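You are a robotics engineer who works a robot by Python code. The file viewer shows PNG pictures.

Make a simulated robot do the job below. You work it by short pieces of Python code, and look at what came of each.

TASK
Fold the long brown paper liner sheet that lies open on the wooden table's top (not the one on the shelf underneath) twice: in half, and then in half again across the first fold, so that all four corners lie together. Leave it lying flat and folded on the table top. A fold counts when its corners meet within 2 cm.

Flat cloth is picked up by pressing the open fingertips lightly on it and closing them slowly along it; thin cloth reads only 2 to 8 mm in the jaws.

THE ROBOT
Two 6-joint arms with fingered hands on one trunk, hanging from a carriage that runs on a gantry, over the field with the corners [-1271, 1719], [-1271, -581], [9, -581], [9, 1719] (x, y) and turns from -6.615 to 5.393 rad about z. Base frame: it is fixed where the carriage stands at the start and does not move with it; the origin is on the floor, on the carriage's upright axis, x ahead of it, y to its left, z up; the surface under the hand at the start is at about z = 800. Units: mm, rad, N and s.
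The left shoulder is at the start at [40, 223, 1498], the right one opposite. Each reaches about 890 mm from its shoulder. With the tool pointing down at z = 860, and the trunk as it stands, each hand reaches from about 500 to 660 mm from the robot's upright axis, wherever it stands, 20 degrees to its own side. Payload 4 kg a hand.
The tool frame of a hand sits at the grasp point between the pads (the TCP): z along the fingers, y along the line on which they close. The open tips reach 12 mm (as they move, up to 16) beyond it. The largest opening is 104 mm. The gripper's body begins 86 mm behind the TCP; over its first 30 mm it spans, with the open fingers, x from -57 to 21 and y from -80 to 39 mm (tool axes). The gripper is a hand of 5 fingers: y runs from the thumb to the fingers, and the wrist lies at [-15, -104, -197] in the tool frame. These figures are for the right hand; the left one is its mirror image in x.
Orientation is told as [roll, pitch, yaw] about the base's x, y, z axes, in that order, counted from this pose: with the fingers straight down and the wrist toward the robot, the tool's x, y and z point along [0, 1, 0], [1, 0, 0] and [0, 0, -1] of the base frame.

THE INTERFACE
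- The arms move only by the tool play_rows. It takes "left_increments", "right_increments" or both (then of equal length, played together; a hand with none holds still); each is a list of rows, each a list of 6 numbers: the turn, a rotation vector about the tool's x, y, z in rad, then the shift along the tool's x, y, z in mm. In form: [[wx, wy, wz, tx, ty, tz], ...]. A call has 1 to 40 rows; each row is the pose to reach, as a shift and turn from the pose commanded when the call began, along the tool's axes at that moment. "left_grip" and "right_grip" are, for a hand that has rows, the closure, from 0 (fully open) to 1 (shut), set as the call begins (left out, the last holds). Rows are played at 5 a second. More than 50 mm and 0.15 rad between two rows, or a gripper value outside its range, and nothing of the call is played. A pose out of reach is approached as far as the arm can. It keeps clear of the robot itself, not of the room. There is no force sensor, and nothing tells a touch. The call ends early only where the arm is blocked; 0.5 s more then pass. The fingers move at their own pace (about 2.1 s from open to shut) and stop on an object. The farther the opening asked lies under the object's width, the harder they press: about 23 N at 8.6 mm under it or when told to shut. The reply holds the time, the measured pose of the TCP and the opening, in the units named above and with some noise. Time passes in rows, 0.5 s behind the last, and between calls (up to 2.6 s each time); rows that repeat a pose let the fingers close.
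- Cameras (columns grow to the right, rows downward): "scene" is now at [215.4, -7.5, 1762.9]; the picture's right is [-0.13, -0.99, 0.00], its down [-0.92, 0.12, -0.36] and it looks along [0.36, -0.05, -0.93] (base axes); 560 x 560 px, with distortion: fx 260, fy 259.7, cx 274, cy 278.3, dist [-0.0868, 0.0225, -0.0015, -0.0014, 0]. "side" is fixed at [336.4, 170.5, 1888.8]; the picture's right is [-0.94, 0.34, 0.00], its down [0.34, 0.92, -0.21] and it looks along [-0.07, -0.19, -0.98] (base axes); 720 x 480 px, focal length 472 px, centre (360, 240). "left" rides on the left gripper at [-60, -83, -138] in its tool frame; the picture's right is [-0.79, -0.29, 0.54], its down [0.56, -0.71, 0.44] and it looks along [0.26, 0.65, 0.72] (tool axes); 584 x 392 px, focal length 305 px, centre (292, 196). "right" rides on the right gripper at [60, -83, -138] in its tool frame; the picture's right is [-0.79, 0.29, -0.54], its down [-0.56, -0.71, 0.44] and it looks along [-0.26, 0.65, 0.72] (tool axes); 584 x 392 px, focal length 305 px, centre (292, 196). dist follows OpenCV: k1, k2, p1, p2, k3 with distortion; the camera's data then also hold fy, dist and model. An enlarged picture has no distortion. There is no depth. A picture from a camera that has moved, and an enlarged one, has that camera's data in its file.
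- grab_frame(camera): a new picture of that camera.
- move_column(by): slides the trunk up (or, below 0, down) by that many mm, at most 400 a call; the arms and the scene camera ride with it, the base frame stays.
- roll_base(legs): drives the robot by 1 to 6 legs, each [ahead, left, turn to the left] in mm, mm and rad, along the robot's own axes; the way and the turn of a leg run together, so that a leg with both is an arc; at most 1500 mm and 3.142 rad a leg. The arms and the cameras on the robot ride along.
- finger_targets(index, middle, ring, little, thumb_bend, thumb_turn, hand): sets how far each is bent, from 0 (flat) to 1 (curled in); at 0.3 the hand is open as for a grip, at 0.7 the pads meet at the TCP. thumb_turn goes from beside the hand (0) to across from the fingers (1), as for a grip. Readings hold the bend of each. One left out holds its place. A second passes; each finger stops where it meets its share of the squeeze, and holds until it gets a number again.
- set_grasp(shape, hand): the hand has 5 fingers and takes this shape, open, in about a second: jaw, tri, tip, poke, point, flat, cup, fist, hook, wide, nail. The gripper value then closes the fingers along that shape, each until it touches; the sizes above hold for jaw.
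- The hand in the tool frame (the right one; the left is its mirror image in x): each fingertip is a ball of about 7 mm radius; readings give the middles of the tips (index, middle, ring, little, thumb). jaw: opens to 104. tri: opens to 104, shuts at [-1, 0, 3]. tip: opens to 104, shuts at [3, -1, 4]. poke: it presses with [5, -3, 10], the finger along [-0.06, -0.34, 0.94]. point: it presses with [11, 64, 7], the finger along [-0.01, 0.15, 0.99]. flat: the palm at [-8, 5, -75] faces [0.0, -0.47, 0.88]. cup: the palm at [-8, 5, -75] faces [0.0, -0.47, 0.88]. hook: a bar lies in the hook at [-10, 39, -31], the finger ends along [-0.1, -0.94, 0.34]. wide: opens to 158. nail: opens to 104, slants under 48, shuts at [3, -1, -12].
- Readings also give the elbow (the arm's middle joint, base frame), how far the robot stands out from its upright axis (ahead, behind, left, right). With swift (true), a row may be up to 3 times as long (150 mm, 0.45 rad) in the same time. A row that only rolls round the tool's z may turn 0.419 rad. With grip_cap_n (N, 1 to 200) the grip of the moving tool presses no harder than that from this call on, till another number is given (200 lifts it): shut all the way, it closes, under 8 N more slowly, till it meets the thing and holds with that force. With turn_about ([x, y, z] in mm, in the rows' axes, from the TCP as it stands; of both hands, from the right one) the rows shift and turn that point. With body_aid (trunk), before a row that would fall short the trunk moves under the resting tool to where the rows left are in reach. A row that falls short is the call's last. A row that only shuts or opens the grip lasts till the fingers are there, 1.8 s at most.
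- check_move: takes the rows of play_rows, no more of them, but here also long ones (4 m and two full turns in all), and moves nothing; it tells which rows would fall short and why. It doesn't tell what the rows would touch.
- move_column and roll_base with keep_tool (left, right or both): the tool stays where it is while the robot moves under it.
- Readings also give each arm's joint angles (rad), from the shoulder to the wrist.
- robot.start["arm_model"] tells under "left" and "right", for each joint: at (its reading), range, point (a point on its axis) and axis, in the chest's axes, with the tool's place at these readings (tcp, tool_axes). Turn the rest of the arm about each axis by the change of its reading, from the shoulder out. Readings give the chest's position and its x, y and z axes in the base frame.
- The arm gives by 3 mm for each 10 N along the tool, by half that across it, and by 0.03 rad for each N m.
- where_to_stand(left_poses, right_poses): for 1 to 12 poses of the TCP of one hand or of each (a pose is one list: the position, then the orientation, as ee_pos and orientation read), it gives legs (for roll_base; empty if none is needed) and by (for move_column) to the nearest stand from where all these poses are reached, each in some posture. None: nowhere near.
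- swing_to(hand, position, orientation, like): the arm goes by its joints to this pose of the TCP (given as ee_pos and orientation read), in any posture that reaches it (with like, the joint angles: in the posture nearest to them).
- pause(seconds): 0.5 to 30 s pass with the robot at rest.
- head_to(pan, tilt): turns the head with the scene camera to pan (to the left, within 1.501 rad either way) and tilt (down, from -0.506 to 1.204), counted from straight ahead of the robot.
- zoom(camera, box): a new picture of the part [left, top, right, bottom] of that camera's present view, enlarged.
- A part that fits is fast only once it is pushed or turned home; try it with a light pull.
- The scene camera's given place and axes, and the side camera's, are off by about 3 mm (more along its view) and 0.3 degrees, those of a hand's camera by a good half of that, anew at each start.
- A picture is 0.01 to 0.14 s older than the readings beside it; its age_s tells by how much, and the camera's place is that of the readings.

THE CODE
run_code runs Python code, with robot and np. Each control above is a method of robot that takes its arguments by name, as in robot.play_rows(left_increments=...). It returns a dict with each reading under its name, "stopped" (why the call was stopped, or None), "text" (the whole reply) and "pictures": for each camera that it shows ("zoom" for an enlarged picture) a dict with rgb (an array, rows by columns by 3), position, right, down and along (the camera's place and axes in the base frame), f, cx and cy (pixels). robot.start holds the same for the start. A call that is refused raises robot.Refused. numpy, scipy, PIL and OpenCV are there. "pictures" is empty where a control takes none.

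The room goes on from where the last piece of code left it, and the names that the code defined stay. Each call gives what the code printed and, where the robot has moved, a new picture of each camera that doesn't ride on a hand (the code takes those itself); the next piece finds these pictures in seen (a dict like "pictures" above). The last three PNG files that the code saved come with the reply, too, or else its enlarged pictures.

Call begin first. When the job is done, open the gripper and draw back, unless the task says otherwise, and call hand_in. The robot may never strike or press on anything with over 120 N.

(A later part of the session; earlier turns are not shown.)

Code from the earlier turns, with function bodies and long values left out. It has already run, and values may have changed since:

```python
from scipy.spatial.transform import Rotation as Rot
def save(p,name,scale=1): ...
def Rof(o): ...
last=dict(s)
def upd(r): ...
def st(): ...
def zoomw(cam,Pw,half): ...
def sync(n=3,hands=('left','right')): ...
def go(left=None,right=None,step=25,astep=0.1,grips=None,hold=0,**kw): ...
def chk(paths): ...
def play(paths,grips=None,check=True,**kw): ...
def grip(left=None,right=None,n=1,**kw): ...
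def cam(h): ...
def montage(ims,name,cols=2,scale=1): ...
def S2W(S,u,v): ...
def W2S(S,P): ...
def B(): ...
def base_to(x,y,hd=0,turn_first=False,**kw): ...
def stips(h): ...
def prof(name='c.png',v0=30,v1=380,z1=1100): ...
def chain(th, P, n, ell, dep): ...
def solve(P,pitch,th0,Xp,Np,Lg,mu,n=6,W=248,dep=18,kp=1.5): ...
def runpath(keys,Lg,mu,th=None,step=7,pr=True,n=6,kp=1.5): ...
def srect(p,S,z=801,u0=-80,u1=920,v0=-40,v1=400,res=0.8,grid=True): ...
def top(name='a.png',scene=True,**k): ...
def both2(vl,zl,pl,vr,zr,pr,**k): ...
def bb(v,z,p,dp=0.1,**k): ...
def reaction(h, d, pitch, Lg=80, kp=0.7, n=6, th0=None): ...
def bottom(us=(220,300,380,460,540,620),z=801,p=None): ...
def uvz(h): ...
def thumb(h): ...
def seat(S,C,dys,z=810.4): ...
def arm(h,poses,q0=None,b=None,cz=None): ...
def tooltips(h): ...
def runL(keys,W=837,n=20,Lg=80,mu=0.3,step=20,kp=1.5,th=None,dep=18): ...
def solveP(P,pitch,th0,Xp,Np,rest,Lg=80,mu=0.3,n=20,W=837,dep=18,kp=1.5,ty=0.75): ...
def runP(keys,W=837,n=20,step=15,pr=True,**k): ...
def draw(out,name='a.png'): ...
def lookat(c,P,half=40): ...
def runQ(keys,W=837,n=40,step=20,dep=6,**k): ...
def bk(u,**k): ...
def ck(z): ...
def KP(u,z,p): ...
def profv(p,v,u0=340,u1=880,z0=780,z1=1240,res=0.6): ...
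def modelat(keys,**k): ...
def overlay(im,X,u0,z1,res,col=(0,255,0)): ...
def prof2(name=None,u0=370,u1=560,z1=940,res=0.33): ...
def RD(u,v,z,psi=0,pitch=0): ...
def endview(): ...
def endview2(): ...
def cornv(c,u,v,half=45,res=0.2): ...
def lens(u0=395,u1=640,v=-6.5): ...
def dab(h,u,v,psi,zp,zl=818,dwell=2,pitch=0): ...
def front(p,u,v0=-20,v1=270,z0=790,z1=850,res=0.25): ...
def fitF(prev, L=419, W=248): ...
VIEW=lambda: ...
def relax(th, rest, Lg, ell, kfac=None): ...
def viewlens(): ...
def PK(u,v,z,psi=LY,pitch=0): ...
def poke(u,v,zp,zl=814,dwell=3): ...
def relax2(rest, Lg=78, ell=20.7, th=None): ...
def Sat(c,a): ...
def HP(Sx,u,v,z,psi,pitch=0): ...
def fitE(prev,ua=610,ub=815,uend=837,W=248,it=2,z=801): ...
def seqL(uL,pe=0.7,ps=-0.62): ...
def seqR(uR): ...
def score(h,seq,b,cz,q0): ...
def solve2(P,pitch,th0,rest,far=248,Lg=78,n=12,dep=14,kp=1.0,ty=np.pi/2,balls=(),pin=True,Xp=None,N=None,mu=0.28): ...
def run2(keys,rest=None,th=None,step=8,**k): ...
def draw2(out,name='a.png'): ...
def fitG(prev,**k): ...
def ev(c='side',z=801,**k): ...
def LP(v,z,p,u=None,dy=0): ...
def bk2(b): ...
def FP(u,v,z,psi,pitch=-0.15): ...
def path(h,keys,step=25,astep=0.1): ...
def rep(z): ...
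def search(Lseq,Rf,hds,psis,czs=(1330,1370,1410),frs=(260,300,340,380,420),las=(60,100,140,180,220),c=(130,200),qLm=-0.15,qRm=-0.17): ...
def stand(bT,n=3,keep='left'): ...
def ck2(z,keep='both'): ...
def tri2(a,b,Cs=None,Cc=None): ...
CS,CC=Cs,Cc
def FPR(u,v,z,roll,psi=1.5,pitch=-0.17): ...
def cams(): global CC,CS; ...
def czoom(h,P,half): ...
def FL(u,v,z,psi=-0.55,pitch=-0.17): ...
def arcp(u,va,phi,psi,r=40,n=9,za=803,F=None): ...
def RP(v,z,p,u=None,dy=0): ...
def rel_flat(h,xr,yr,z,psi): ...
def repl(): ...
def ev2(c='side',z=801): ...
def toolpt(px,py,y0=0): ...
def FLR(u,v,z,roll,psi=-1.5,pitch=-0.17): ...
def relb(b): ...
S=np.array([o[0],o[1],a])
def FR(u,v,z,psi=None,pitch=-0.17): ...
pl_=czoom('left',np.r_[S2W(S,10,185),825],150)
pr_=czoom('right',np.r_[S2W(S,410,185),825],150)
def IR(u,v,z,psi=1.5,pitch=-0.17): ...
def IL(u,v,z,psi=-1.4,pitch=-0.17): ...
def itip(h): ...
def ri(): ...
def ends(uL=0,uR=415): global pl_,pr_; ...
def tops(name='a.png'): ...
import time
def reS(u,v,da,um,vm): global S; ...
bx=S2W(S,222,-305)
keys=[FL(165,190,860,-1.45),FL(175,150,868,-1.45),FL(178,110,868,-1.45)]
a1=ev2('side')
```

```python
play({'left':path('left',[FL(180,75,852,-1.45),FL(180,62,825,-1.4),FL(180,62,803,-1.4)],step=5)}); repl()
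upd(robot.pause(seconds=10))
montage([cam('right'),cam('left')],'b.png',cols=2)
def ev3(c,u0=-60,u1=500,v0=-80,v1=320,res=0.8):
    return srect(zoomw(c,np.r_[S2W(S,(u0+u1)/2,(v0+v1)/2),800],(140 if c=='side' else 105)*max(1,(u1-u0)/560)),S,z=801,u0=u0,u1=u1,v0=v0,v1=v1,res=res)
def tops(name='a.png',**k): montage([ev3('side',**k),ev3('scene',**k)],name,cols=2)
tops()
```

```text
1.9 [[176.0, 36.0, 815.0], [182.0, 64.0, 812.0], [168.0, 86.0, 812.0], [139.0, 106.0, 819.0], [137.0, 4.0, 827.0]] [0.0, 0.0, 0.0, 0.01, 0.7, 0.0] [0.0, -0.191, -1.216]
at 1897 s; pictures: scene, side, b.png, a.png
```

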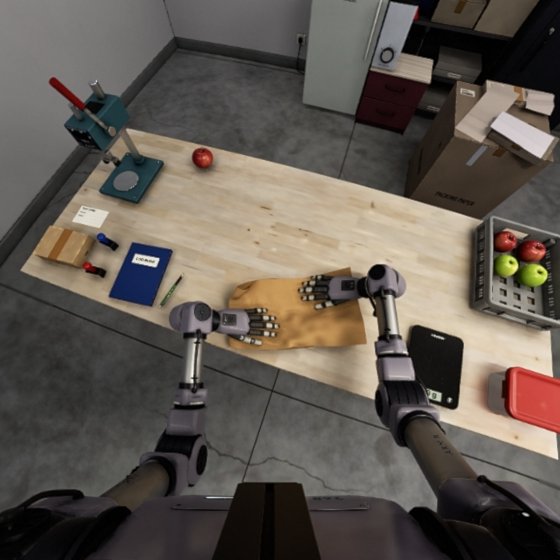

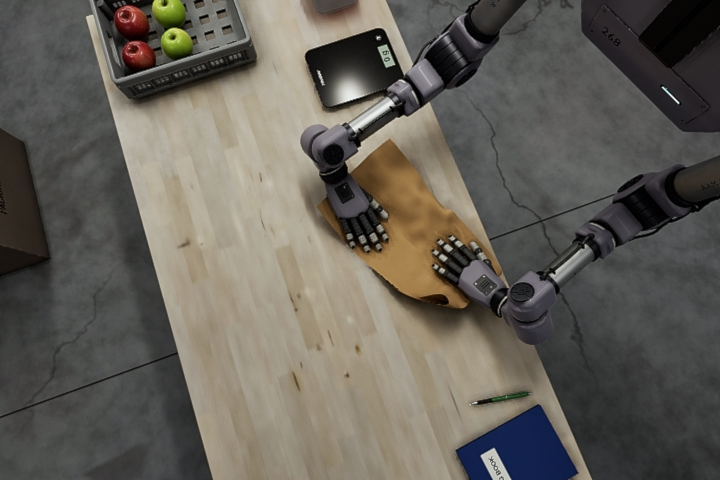

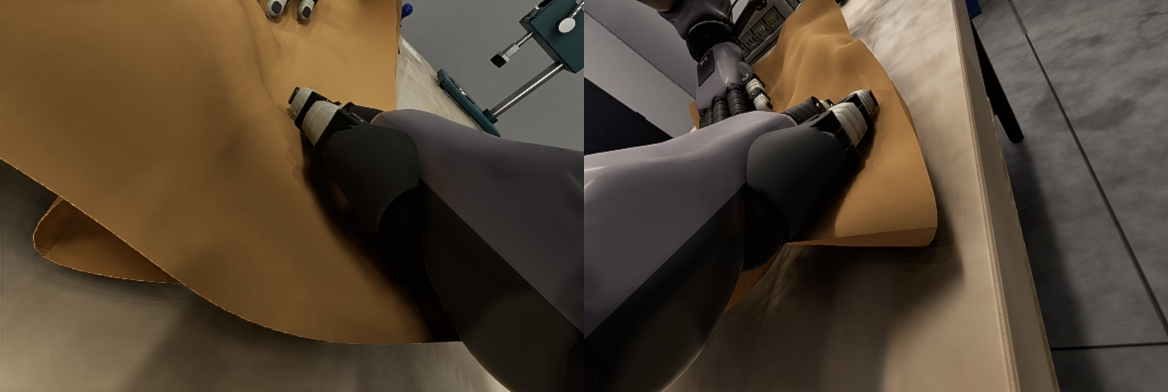

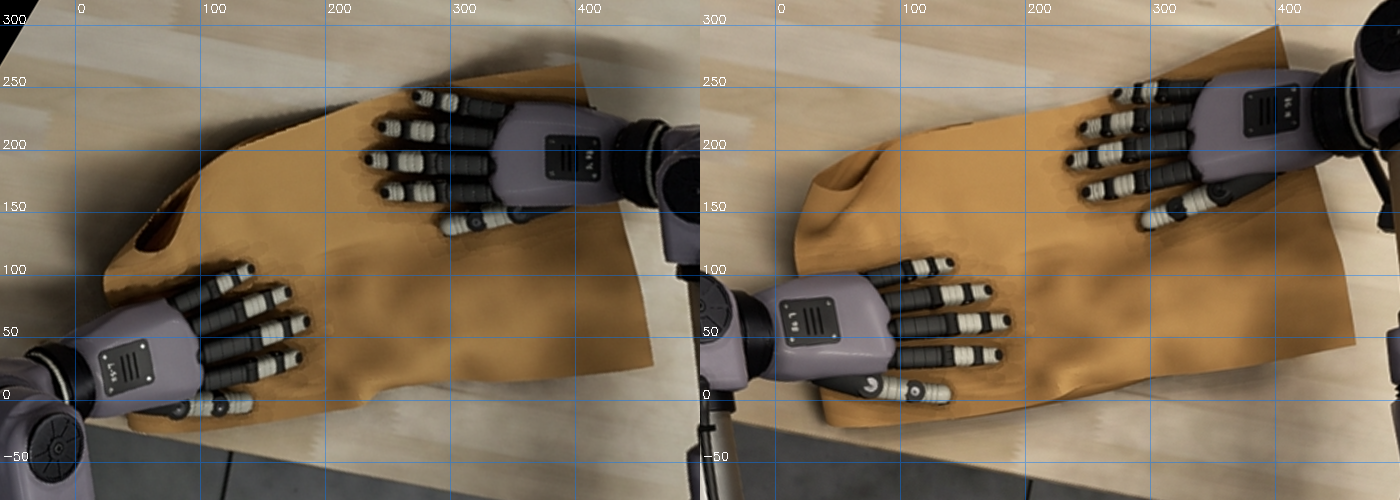

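```python
go(left=FL(180,62,870,-1.4),step=8)
go(left=FL(120,40,960,-1.3),step=15)
montage([cam('right'),cam('left')],'b.png',cols=2,scale=1.4)
tops()
```

```text
at 1902 s; pictures: scene, side, b.png, a.png
```

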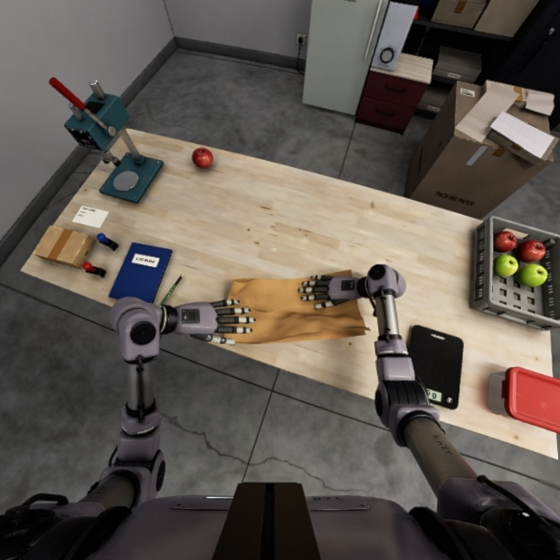

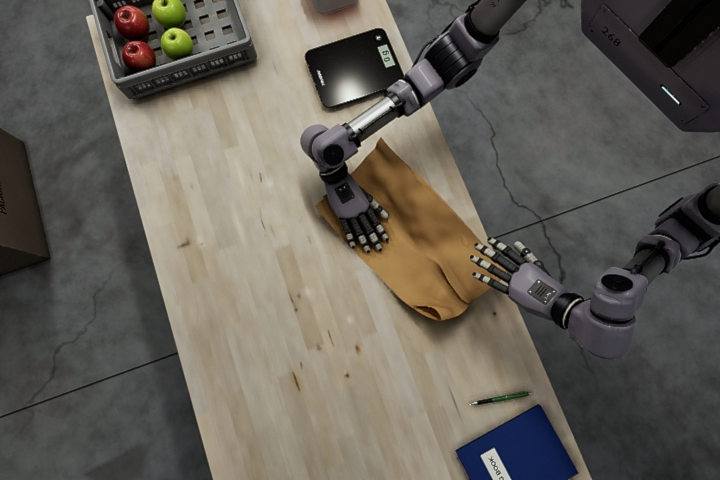

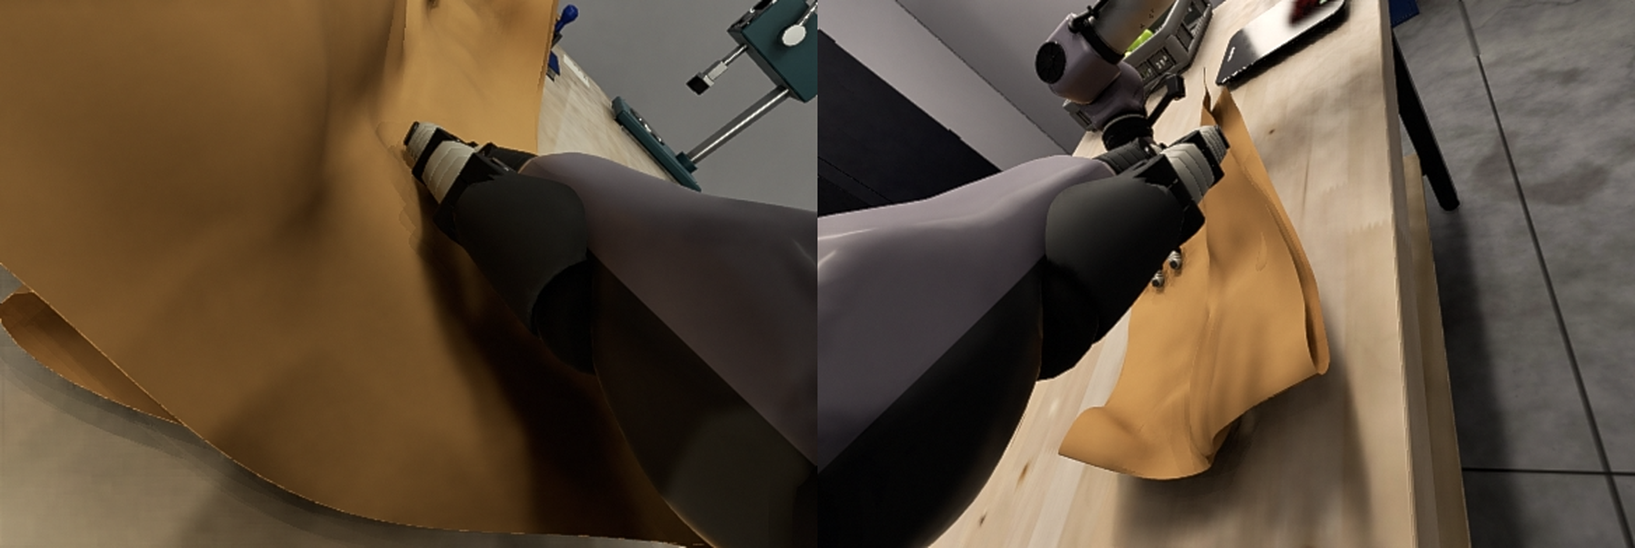

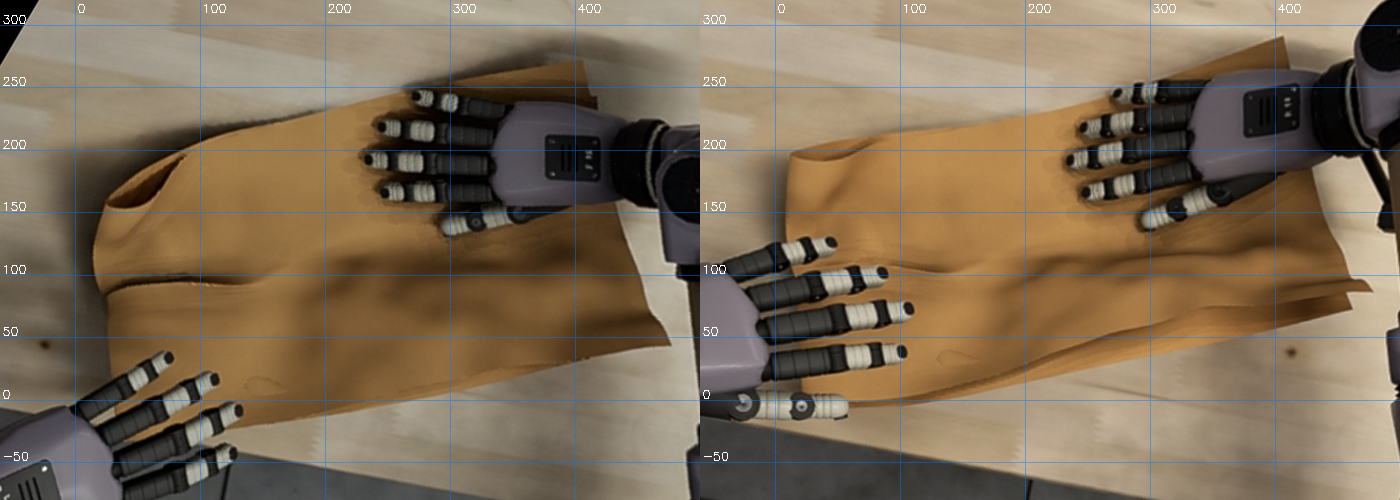

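```python
S0=np.array([0.,0.,0.])
pa=robot.grab_frame(camera='side')['pictures']['side']; pb=robot.zoom(camera='scene',box=[0,60,560,460])['pictures']['zoom']
A=srect(pa,S0,z=801,u0=-850,u1=850,v0=-80,v1=780,res=1.6); Bm=srect(pb,S0,z=801,u0=-850,u1=850,v0=-80,v1=780,res=1.6)
montage([A,Bm],'a.png',cols=1)
```

```text
at 1902 s; pictures: a.png
```

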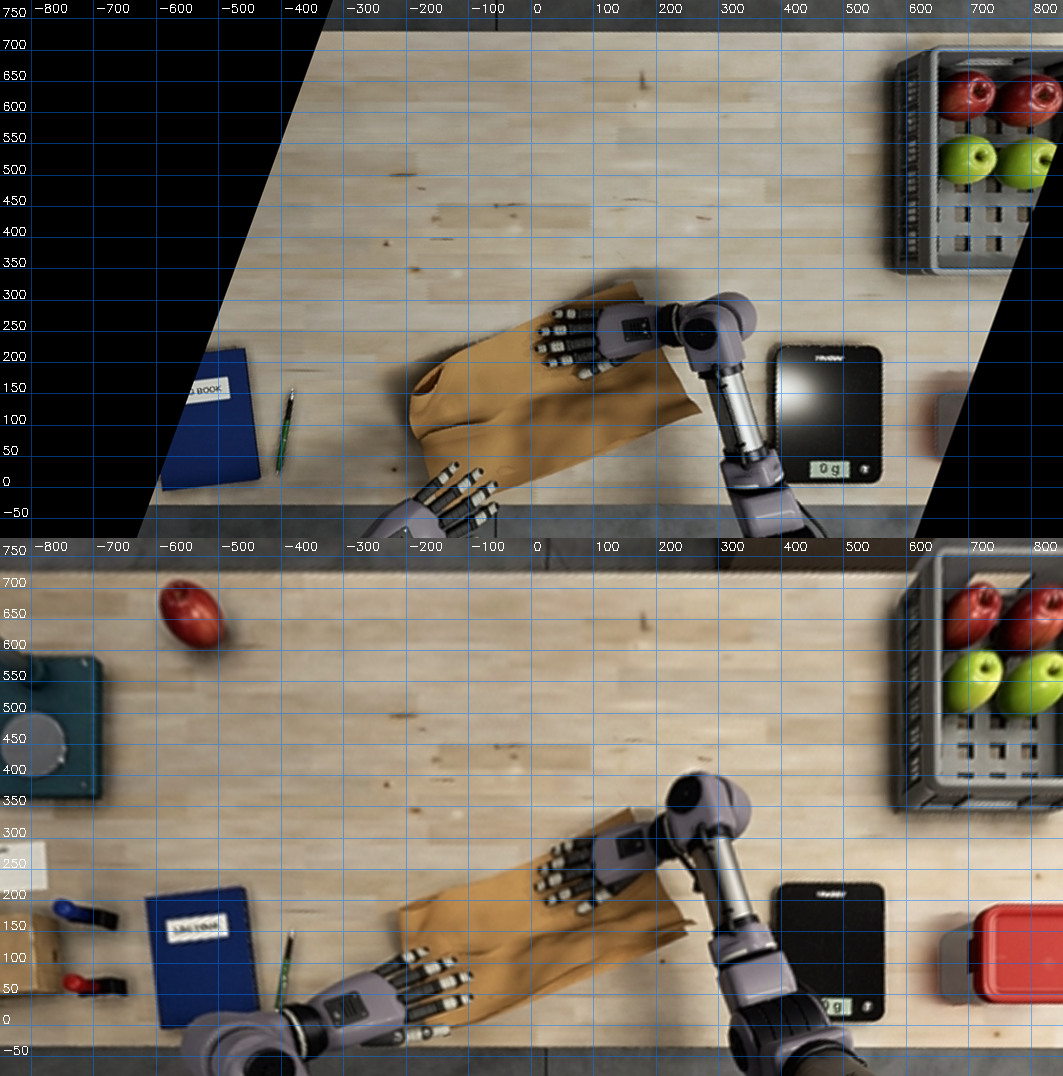

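```python
reS(238,238,0.17,250,248)
print(stips('right'),last['right_orientation'][2]-S[2],W2S(S,np.array(B())[:2]),B()[2]-S[2])
PRc=float(last['right_orientation'][2]-S[2]); tr=np.array(stips('right')[1])
print(chk({'left':path('left',[FL(140,195,930,-1.45),FL(140,195,800,-1.45)])}))
go(left=FL(140,195,940,-1.45),step=20)
go(left=FL(140,195,830,-1.45),step=12)
go(left=FL(140,195,798,-1.45),step=4); repl()
tops()
```

```text
[-52.356 146.184   0.354]
[[254.0, 175.0, 808.0], [246.0, 202.0, 807.0], [261.0, 225.0, 807.0], [290.0, 245.0, 812.0], [294.0, 143.0, 821.0]] 1.4226156121750608 (np.float64(141.10292302895866), np.float64(-286.29947802327274)) -0.031384387824939075
[]
3.7 [[133.0, 171.0, 809.0], [143.0, 197.0, 807.0], [129.0, 221.0, 809.0], [102.0, 242.0, 816.0], [93.0, 141.0, 824.0]] [0.0, 0.0, 0.0, 0.01, 0.71, 0.0] [-0.005, -0.187, -1.103]
at 1909 s; pictures: scene, side, a.png
```

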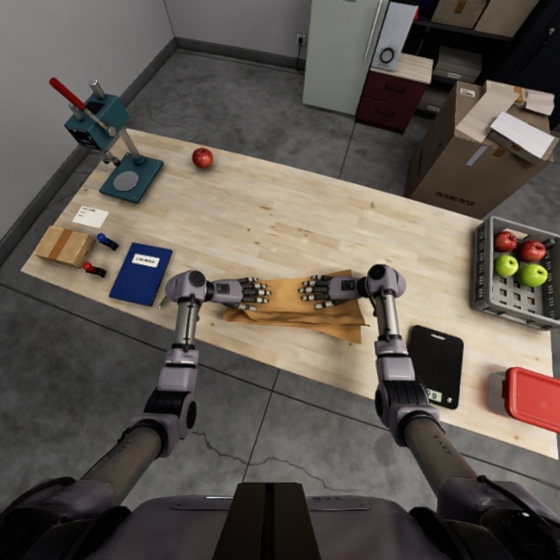

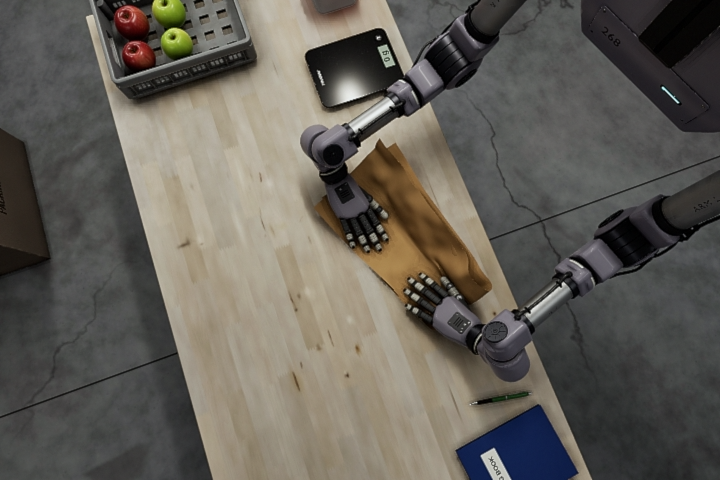

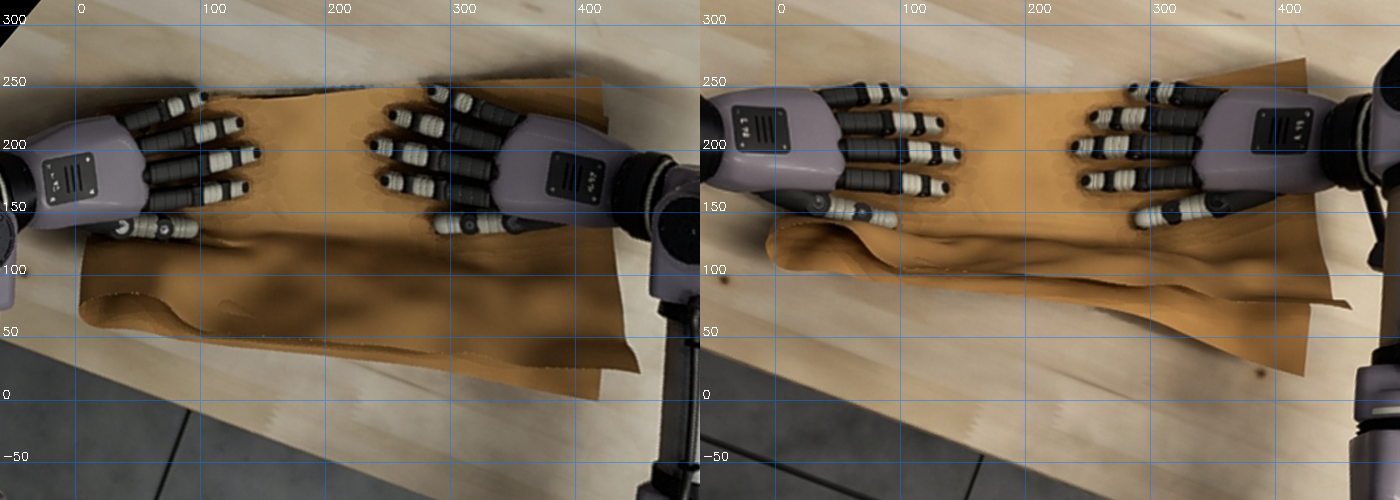

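```python
def frame_at(c,a,um,vm):
    o=np.array(c)-S2W(np.array([0,0,a]),um,vm); return np.array([o[0],o[1],a])
def slide(Sg,poseL,poseR,um=195,vm=200,n=4,brel=None,step=5):
    global S
    Sa=S.copy(); ca=S2W(Sa,um,vm); cg=S2W(Sg,um,vm)
    for k in range(1,n+1):
        f=k/n; S=frame_at(ca+(cg-ca)*f,Sa[2]+(Sg[2]-Sa[2])*f,um,vm)
        go(left=poseL(),right=poseR(),step=step,astep=0.03)
        if brel is not None:
            bx=S2W(S,brel[0],brel[1]); base_to(min(bx[0],0),bx[1],S[2]+brel[2],turn_first=True,keep_tool='both')
            go(left=poseL(),right=poseR(),step=3)
        print(k,np.round(S,2),B(),last['left_joint angles'][1],last['left_joint angles'][3],last['right_joint angles'][1],last['right_joint angles'][3])
pL=lambda:FL(140,195,799,-1.45); pR=lambda:FR(246,202,798,PRc)
bx=S2W(S,185,-215); base_to(bx[0],bx[1],S[2]+0.0,turn_first=True,keep_tool='both'); go(left=pL(),right=pR(),step=3); st()
slide(np.array([252.,70.,0.]),pL,pR,n=4,brel=(195,-225,0.0))
tops()
```

```text
left [127.0, 167.4, 766.1] [-0.001, -0.184, -1.099] w 36.5 q [0.037, 0.052, 0.0, 1.566, 0.876, -1.508, -1.47]
right [236.0, -113.0, 763.6] [-0.004, -0.188, 1.776] w 37.9 q [0.035, 0.077, 0.0, 1.557, 0.904, -1.471, -1.456]
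base [-192.8, -108.4, 0.361] chest [-192.2, -107.5, 1350.8] t 1915.9
1 [ 20.97 128.9    0.27] [-145.4, -116.8, 0.262] 0.072 1.552 0.058 1.539
2 [ 96.2  110.55   0.18] [-92.1, -117.7, 0.18] 0.059 1.548 0.068 1.546
3 [173.25  90.97   0.09] [-30.1, -123.0, 0.087] 0.073 1.552 0.054 1.55
4 [252.  70.   0.] [-1.6, -126.6, 0.003] 0.059 1.45 0.056 1.452
at 1958 s; pictures: scene, side, a.png
```

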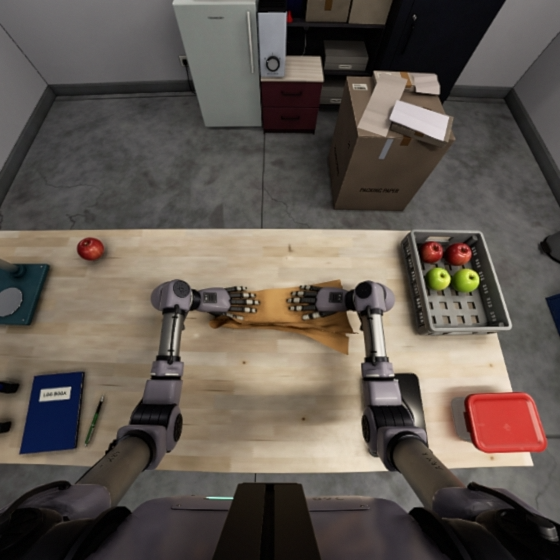

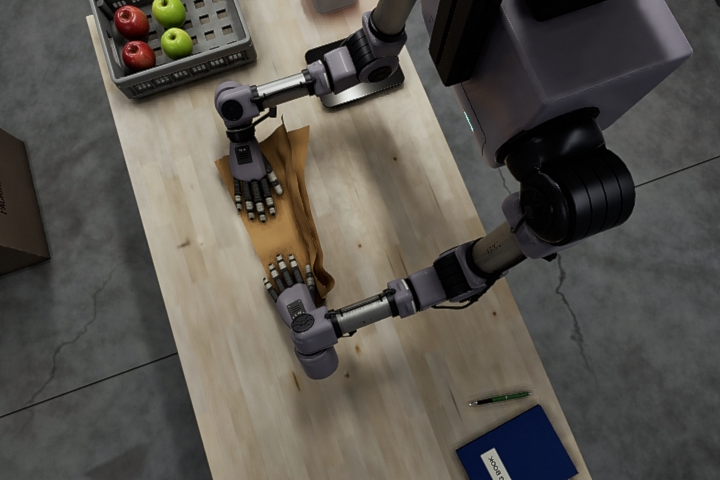

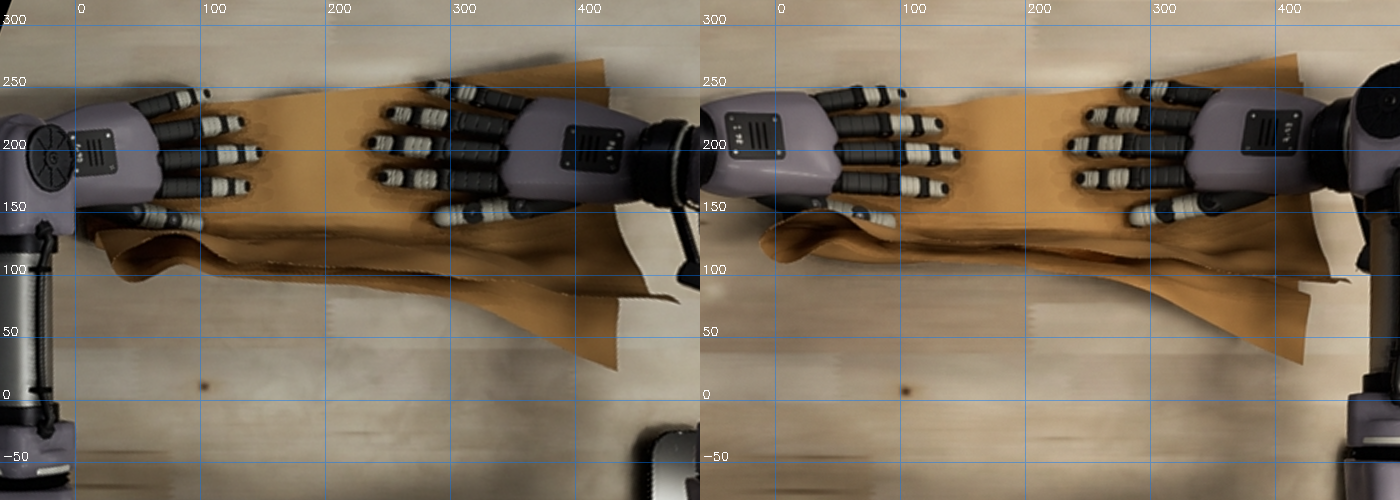

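```python
go(left=FL(140,195,825,-1.45),step=5)
play({'left':path('left',[FL(145,160,840,-1.45),FL(150,112,835,-1.45),FL(150,112,802,-1.45)],step=5)}); repl()
go(right=FR(246,202,825,PRc),step=5)
play({'right':path('right',[FR(255,160,840,PRc),FR(262,120,835,PRc),FR(262,120,802,PRc)],step=5)}); rep(802)
t0=time.time(); upd(robot.pause(seconds=20)); print(time.time()-t0)
montage([cam('right'),cam('left')],'b.png',cols=2)
tops()
```

```text
3.1 [[145.0, 86.0, 812.0], [154.0, 112.0, 811.0], [141.0, 137.0, 812.0], [113.0, 157.0, 821.0], [105.0, 56.0, 827.0]] [0.0, 0.0, 0.0, 0.0, 0.7, 0.0] [0.0, -0.186, -1.452]
802 2.6 [814. 808. 811. 819. 826.] [0.0, 0.0, 0.0, 0.0, 0.7, 0.0] [0.0, -0.18, 1.424]
75.14615821838379
at 1993 s; pictures: scene, side, b.png, a.png
```

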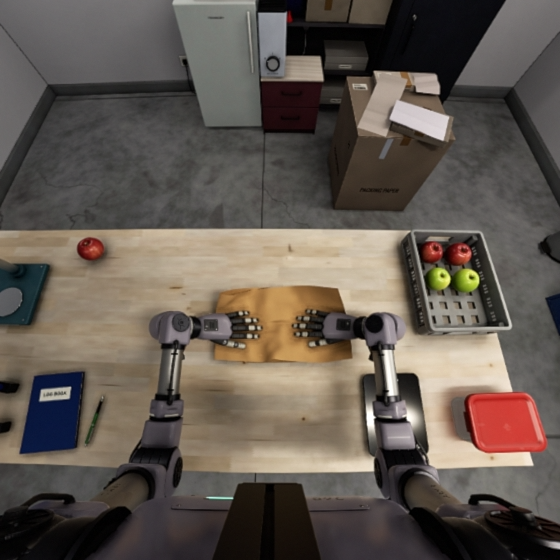

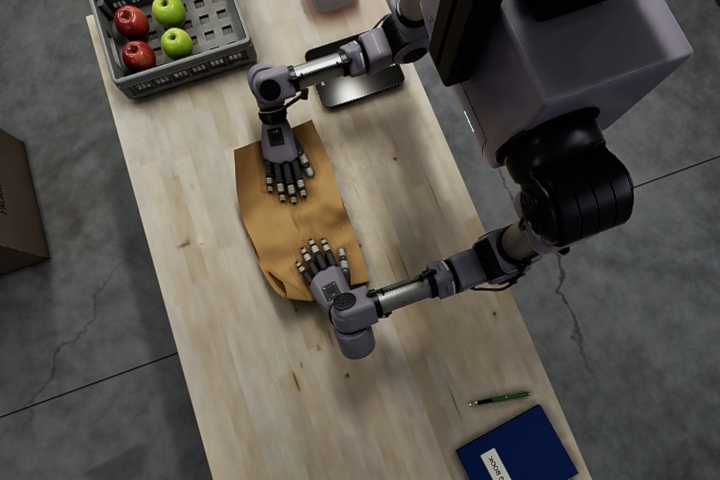

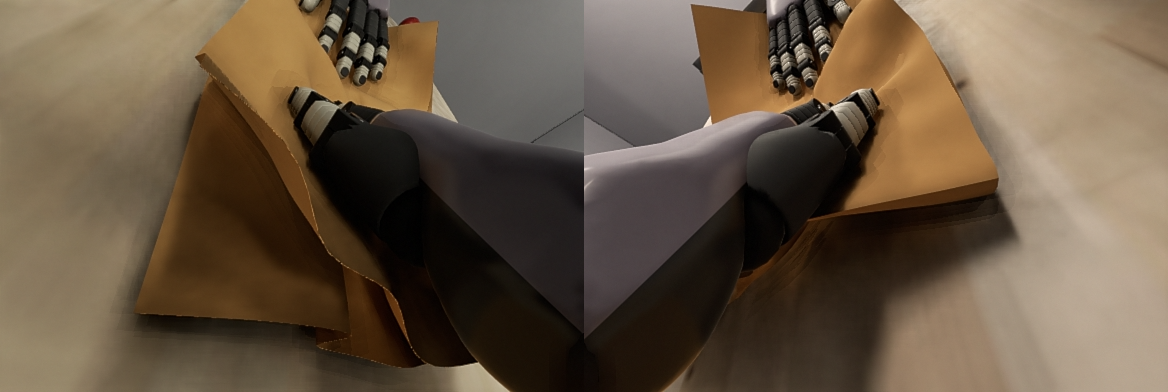

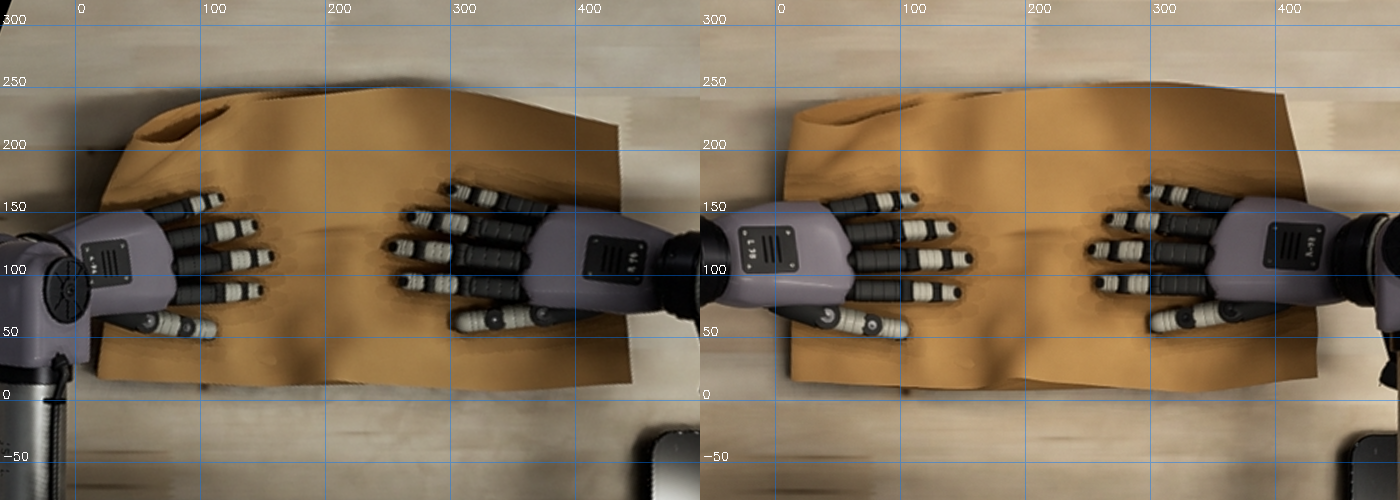

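```python
go(left=FL(150,112,840,-1.45),right=FR(262,120,840,PRc),step=6)
go(left=FL(150,112,940,-1.45),right=FR(262,120,940,PRc),step=15)
go(left=FL(30,160,950,-1.3),right=FR(380,150,960,1.2),step=20)
def ends(uL=0,uR=415,v0=-30,v1=280,z1=920,half=190):
    global pl_,pr_
    pl_=czoom('left',np.r_[S2W(S,uL+10,(v0+v1)/2),825],half); pr_=czoom('right',np.r_[S2W(S,uR-5,(v0+v1)/2),825],half)
    res=(v1-v0)/700
    montage([pl_,pr_,front(pl_,uL,v0,v1,790,z1,res),front(pr_,uR,v0,v1,790,z1,res)],'b.png',cols=2)
tops(); ends(10,425)
```

```text
at 1999 s; pictures: scene, side, a.png, b.png
```

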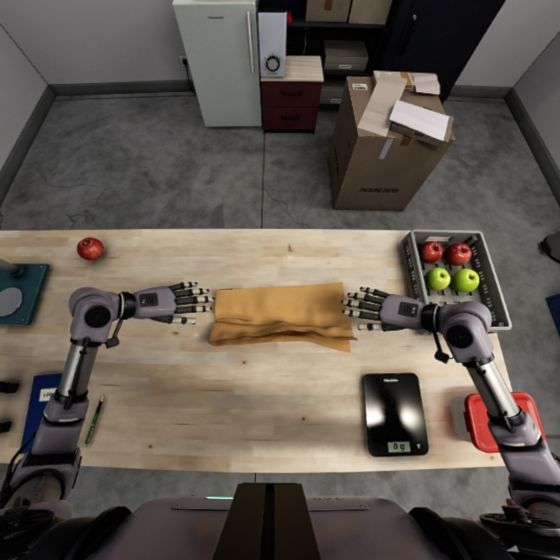

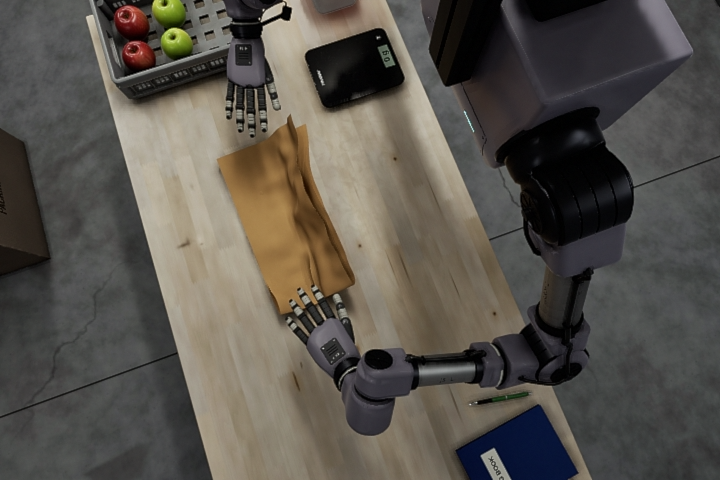

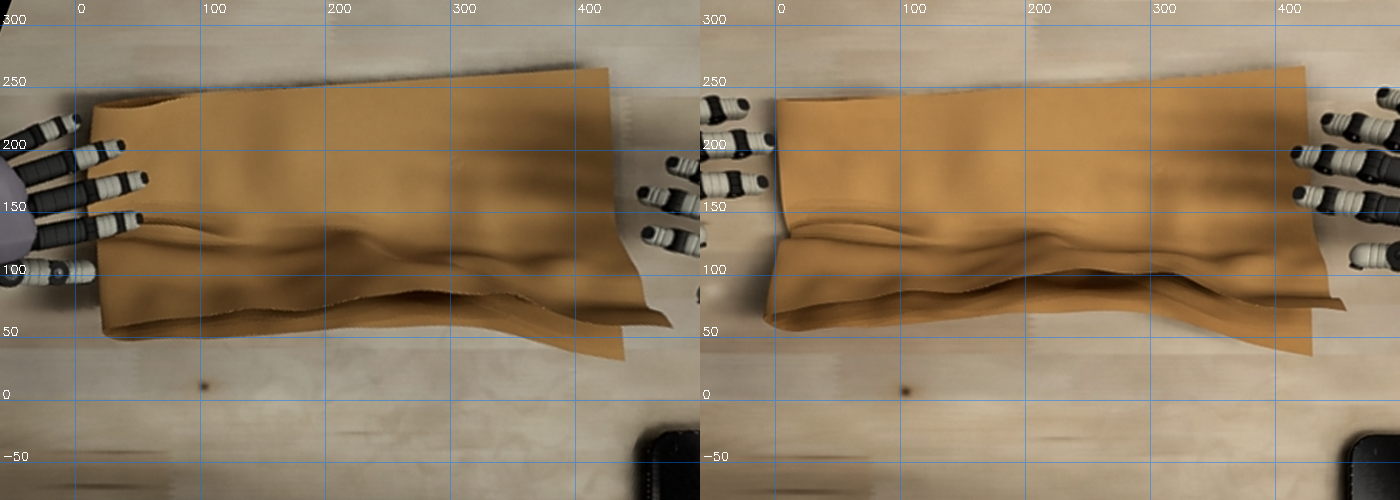

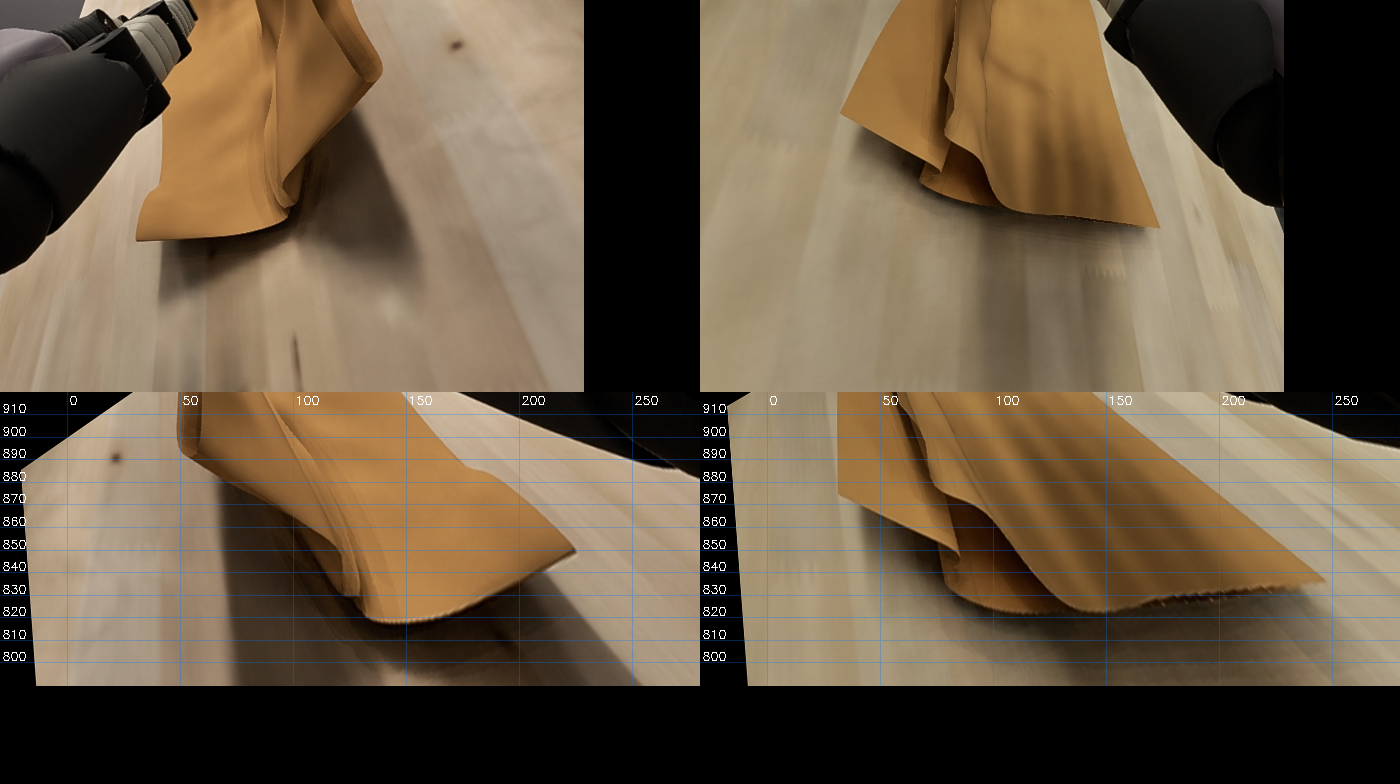

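```python
cams(); print(CS,CC)
ps=zoomw('side',np.r_[S2W(S,400,90),850],60); pc=zoomw('scene',np.r_[S2W(S,400,90),850],45)
montage([srect(ps,S,z=801,u0=280,u1=500,v0=0,v1=200,res=0.33),srect(pc,S,z=801,u0=280,u1=500,v0=0,v1=200,res=0.33)],'a.png')
for n,(s_,c_) in dict(topc=((478,58),(457,70)),botc=((440,32),(430,36)),farc=((427,267),(424,268)),e340=((350,85),(330,100))).items(): print(n,tri2(s_,c_))
go(right=FR(470,120,900,1.3),step=15)
p=czoom('right',np.r_[S2W(S,425,110),850],200); print(np.round(W2S(S,p['position'])),p['position'][2])
montage([p,front(p,420,0,280,790,930,0.4)],'b.png')
```

```text
[-100.5   84.4 1888.8] [ 194.8  -36.9 1615. ]
topc [428.2  59.1 893.    2.9]
botc [418.3  33.1 843.5   2.2]
farc [421.9 264.9 810.5   1.4]
e340 [315.8  85.5 884.5   1.2]
[649.  -2.] 990.3
at 2001 s; pictures: scene, side, a.png, b.png
```

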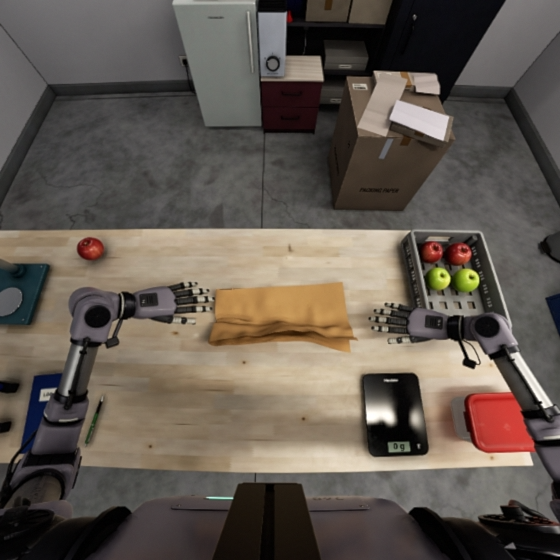

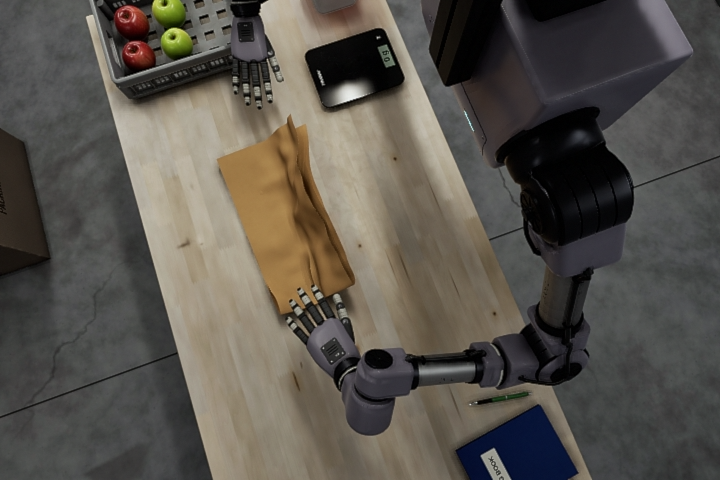

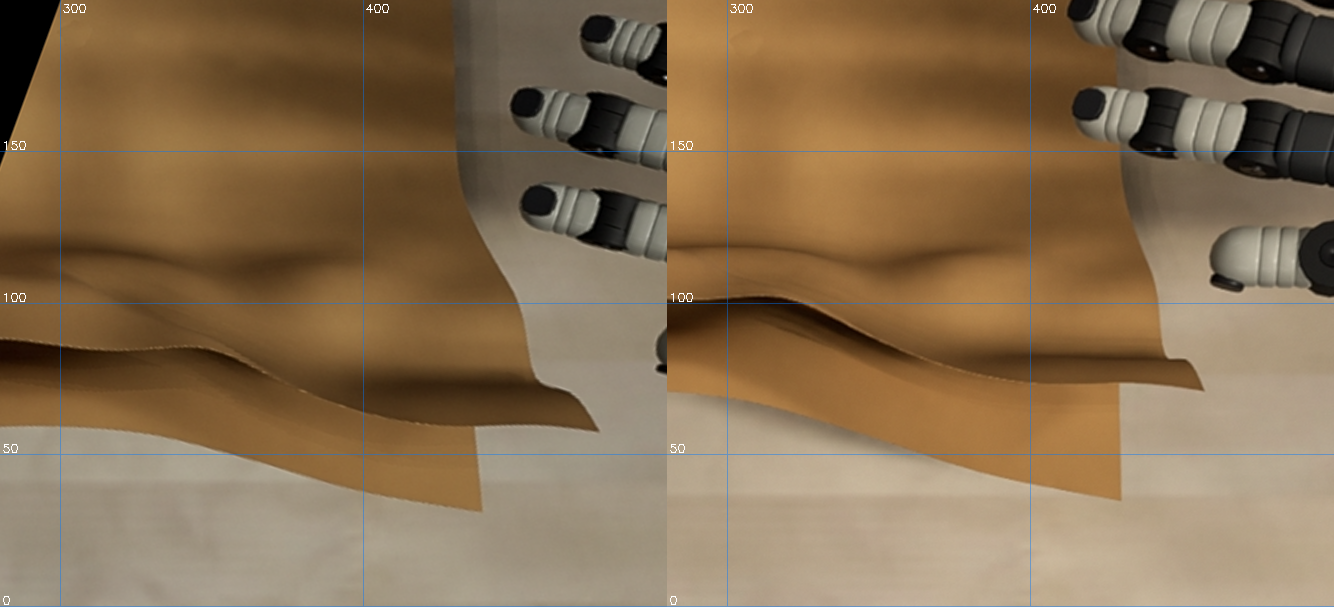

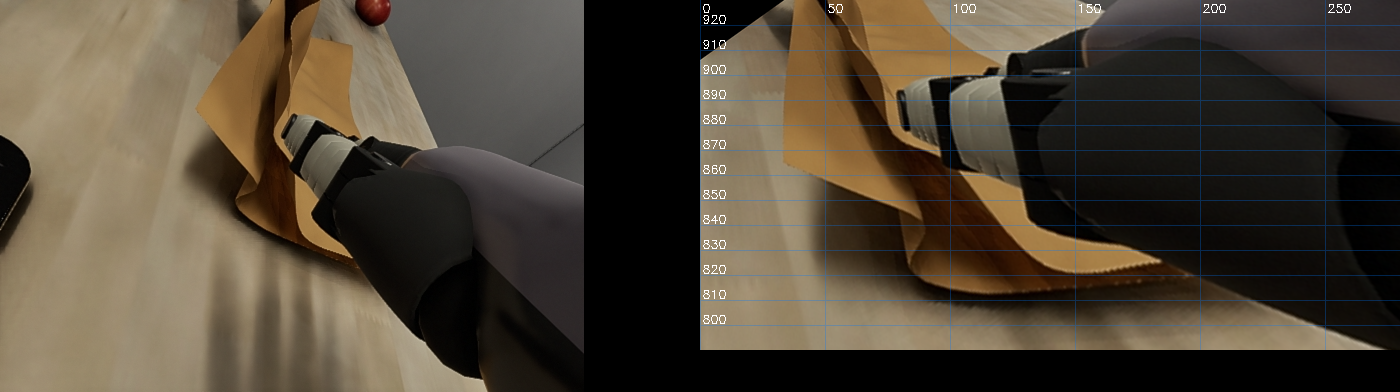

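```python
def arcpose(th,v=66,R0=400,lean0=-50,k=0.9,uc=10,zc=803,th0=10.5):
    t=np.radians(th); lean=np.radians(lean0+(th-th0)*k)
    P=np.r_[S2W(S,uc+R0*np.cos(t),v),zc+R0*np.sin(t)]
    ax=np.r_[S2W(S,0,1)-S2W(S,0,0),0]
    R=Rot.from_rotvec(-ax*lean).as_matrix()@Rot.from_euler('z',S[2]).as_matrix()@Rof([0,0,0])
    return P,R
for th in (10.5,65,125): P,R=arcpose(th); print(th,np.round(P),np.round(R[:,2],2))
q0=np.array([0.16,0.13,0,1.6,0.13,-1.13,0.0])
segs=[(10.5,40),(40,65),(65,90),(90,108),(108,125)]
for a,b_ in segs:
    best=[]
    seq=[arcpose(a),arcpose(b_)]
    for hd in (0,0.3,0.6,0.9):
        for cz in (1380,1480,1580):
            for bx_ in (-300,-200,-100):
                for by_ in np.arange(-300,401,100):
                    sr=score('right',seq,(bx_,by_,hd),cz,q0)
                    if sr[0]>0.01: continue
                    m=min(sr[3]+0.1,sr[1]-0.15,(sr[4]-0.55)/2,sr[2])
                    best.append((round(float(m),2),hd,cz,bx_,int(by_),np.round(sr,2).tolist()))
    best.sort(key=lambda t:-t[0]); print(a,b_,len(best)); [print('  ',x) for x in best[:5]]
```

```text
10.5 [ 318. -333.  876.] [ 0.    0.77 -0.64]
65 [ 318. -109. 1166.] [ 0.    0.02 -1.  ]
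125 [ 318.  289. 1131.] [ 0.  -0.8 -0.6]
10.5 40 62
   (0.11, 0, 1380, -200, 0, [0.0, 0.26, 0.43, 0.26, 1.27, 1063.31, -1.0])
   (0.1, 0.3, 1380, -300, -200, [0.0, 0.25, 0.4, -0.0, 1.44, 1054.25, -0.73])
   (0.07, 0, 1480, -100, 0, [0.0, 0.22, 0.31, 0.31, 1.12, 1152.59, -0.81])
   (0.07, 0.3, 1380, -300, -100, [0.0, 0.22, 0.52, 0.4, 1.31, 1078.51, -0.73])
   (0.05, 0.6, 1380, -300, -300, [0.0, 0.2, 0.47, 0.16, 1.64, 1055.43, -0.44])
40 65 130
   (0.17, 0, 1480, -200, 200, [0.0, 0.32, 0.31, 0.19, 1.58, 1165.46, -1.05])
   (0.16, 0, 1380, -300, 200, [0.0, 0.31, 0.21, 0.13, 1.33, 1139.39, -1.34])
   (0.16, 0.6, 1580, -300, -100, [0.0, 0.31, 0.51, 0.11, 1.7, 1246.06, -0.63])
   (0.15, 0.9, 1580, -300, -300, [0.0, 0.39, 0.45, 0.05, 1.64, 1245.64, -0.79])
   (0.13, 0, 1580, -200, 200, [0.0, 0.28, 0.55, 0.15, 1.28, 1248.53, -0.95])
65 90 132
   (0.11, 0.3, 1580, -300, 300, [0.0, 0.26, 0.54, 0.15, 1.68, 1258.89, -0.93])
   (0.1, 0, 1380, -300, 400, [0.0, 0.32, 0.24, -0.0, 1.42, 1161.57, -1.58])
   (0.1, 0, 1480, -300, 400, [0.0, 0.33, 0.4, -0.0, 1.35, 1214.24, -1.36])
   (0.1, 0, 1580, -300, 400, [0.0, 0.31, 0.4, -0.0, 1.15, 1286.92, -1.13])
   (0.1, 0, 1580, -200, 400, [0.0, 0.34, 0.4, -0.0, 1.62, 1249.24, -1.09])
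90 108 138
   (0.1, 0.9, 1580, -300, 100, [0.0, 0.25, 0.2, 0.05, 1.49, 1252.74, -1.72])
   (0.06, 0.3, 1580, -300, 400, [0.0, 0.37, 0.36, -0.04, 1.55, 1255.37, -1.32])
   (0.05, 0.3, 1380, -300, 400, [0.0, 0.22, 0.07, -0.05, 1.8, 1113.52, -1.74])
   (0.05, 0.3, 1480, -300, 400, [0.0, 0.27, 0.32, -0.05, 1.73, 1174.76, -1.54])
   (0.02, 0.6, 1580, -300, 300, [0.0, 0.17, 0.4, 0.09, 1.69, 1247.23, -1.51])
108 125 113
   (0.12, 0.9, 1580, -300, 300, [0.0, 0.27, 0.2, 0.15, 1.39, 1247.54, -1.66])
   (0.11, 0.6, 1480, -300, 400, [0.0, 0.28, 0.17, 0.01, 1.6, 1152.54, -1.57])
   (0.11, 0.6, 1580, -300, 400, [0.0, 0.38, 0.41, 0.01, 1.34, 1244.24, -1.41])
   (0.1, 0.9, 1580, -300, 200, [0.0, 0.37, 0.23, 0.0, 1.08, 1250.07, -1.64])
   (0.06, 0.9, 1580, -200, 300, [0.0, 0.28, 0.15, -0.04, 1.62, 1235.27, -1.7])
at 2001 s; pictures: none, as the robot has not moved
```

```python
go(right=FR(430,130,1010,1.2),left=FL(0,120,1030,-1.1),step=25)
go(left=rel_flat('left',430,230,1060,-0.7),step=25)
upd(robot.move_column(by=float(1400-last['chest position'][2]))); sync()
base_to(-230,-70,0.05); print(B())
upd(robot.set_grasp(shape='tri',hand='right')); sync(); grip(right=0.5,n=3)
P,R=arcpose(10.5)
pre=(P-R[:,2]*70+np.array([0,0,60]),R)
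print(chk({'right':path('right',[pre,(P-R[:,2]*40,R),(P,R)])}))
go(right=pre,step=25)
st(); print(stips('right'))
tops(); save(cam('right'),'b.png',1.5)
```

```text
Traceback (most recent call last):
  File "code289", line 1, in <module>
    go(right=FR(430,130,1010,1.2),left=FL(0,120,1030,-1.1),step=25)
    ~~^^^^^^^^^^^^^^^^^^^^^^^^^^^^^^^^^^^^^^^^^^^^^^^^^^^^^^^^^^^^^
  File "code7", line 39, in go
    return play({h:interp(cmd[h],t,n)+[t]*hold for h,t in T.items()},grips,**kw)
  File "code9", line 12, in play
    if bad: raise RuntimeError('would fall short: %s'%bad)
            ^^^^^^^^^^^^^^^^^^^^^^^^^^^^^^^^^^^^^^^^^^^^^^
RuntimeError: would fall short: [('left hand would fall short', "row 5 (row 5: the arm can't take that pose from this posture; short by 14.0 mm and 0.035 rad; another posture of the arm reaches the last pose; with body_aid the robot looks for a place from which the rows are in reach)")]
at 2001 s; pictures: scene, side
```

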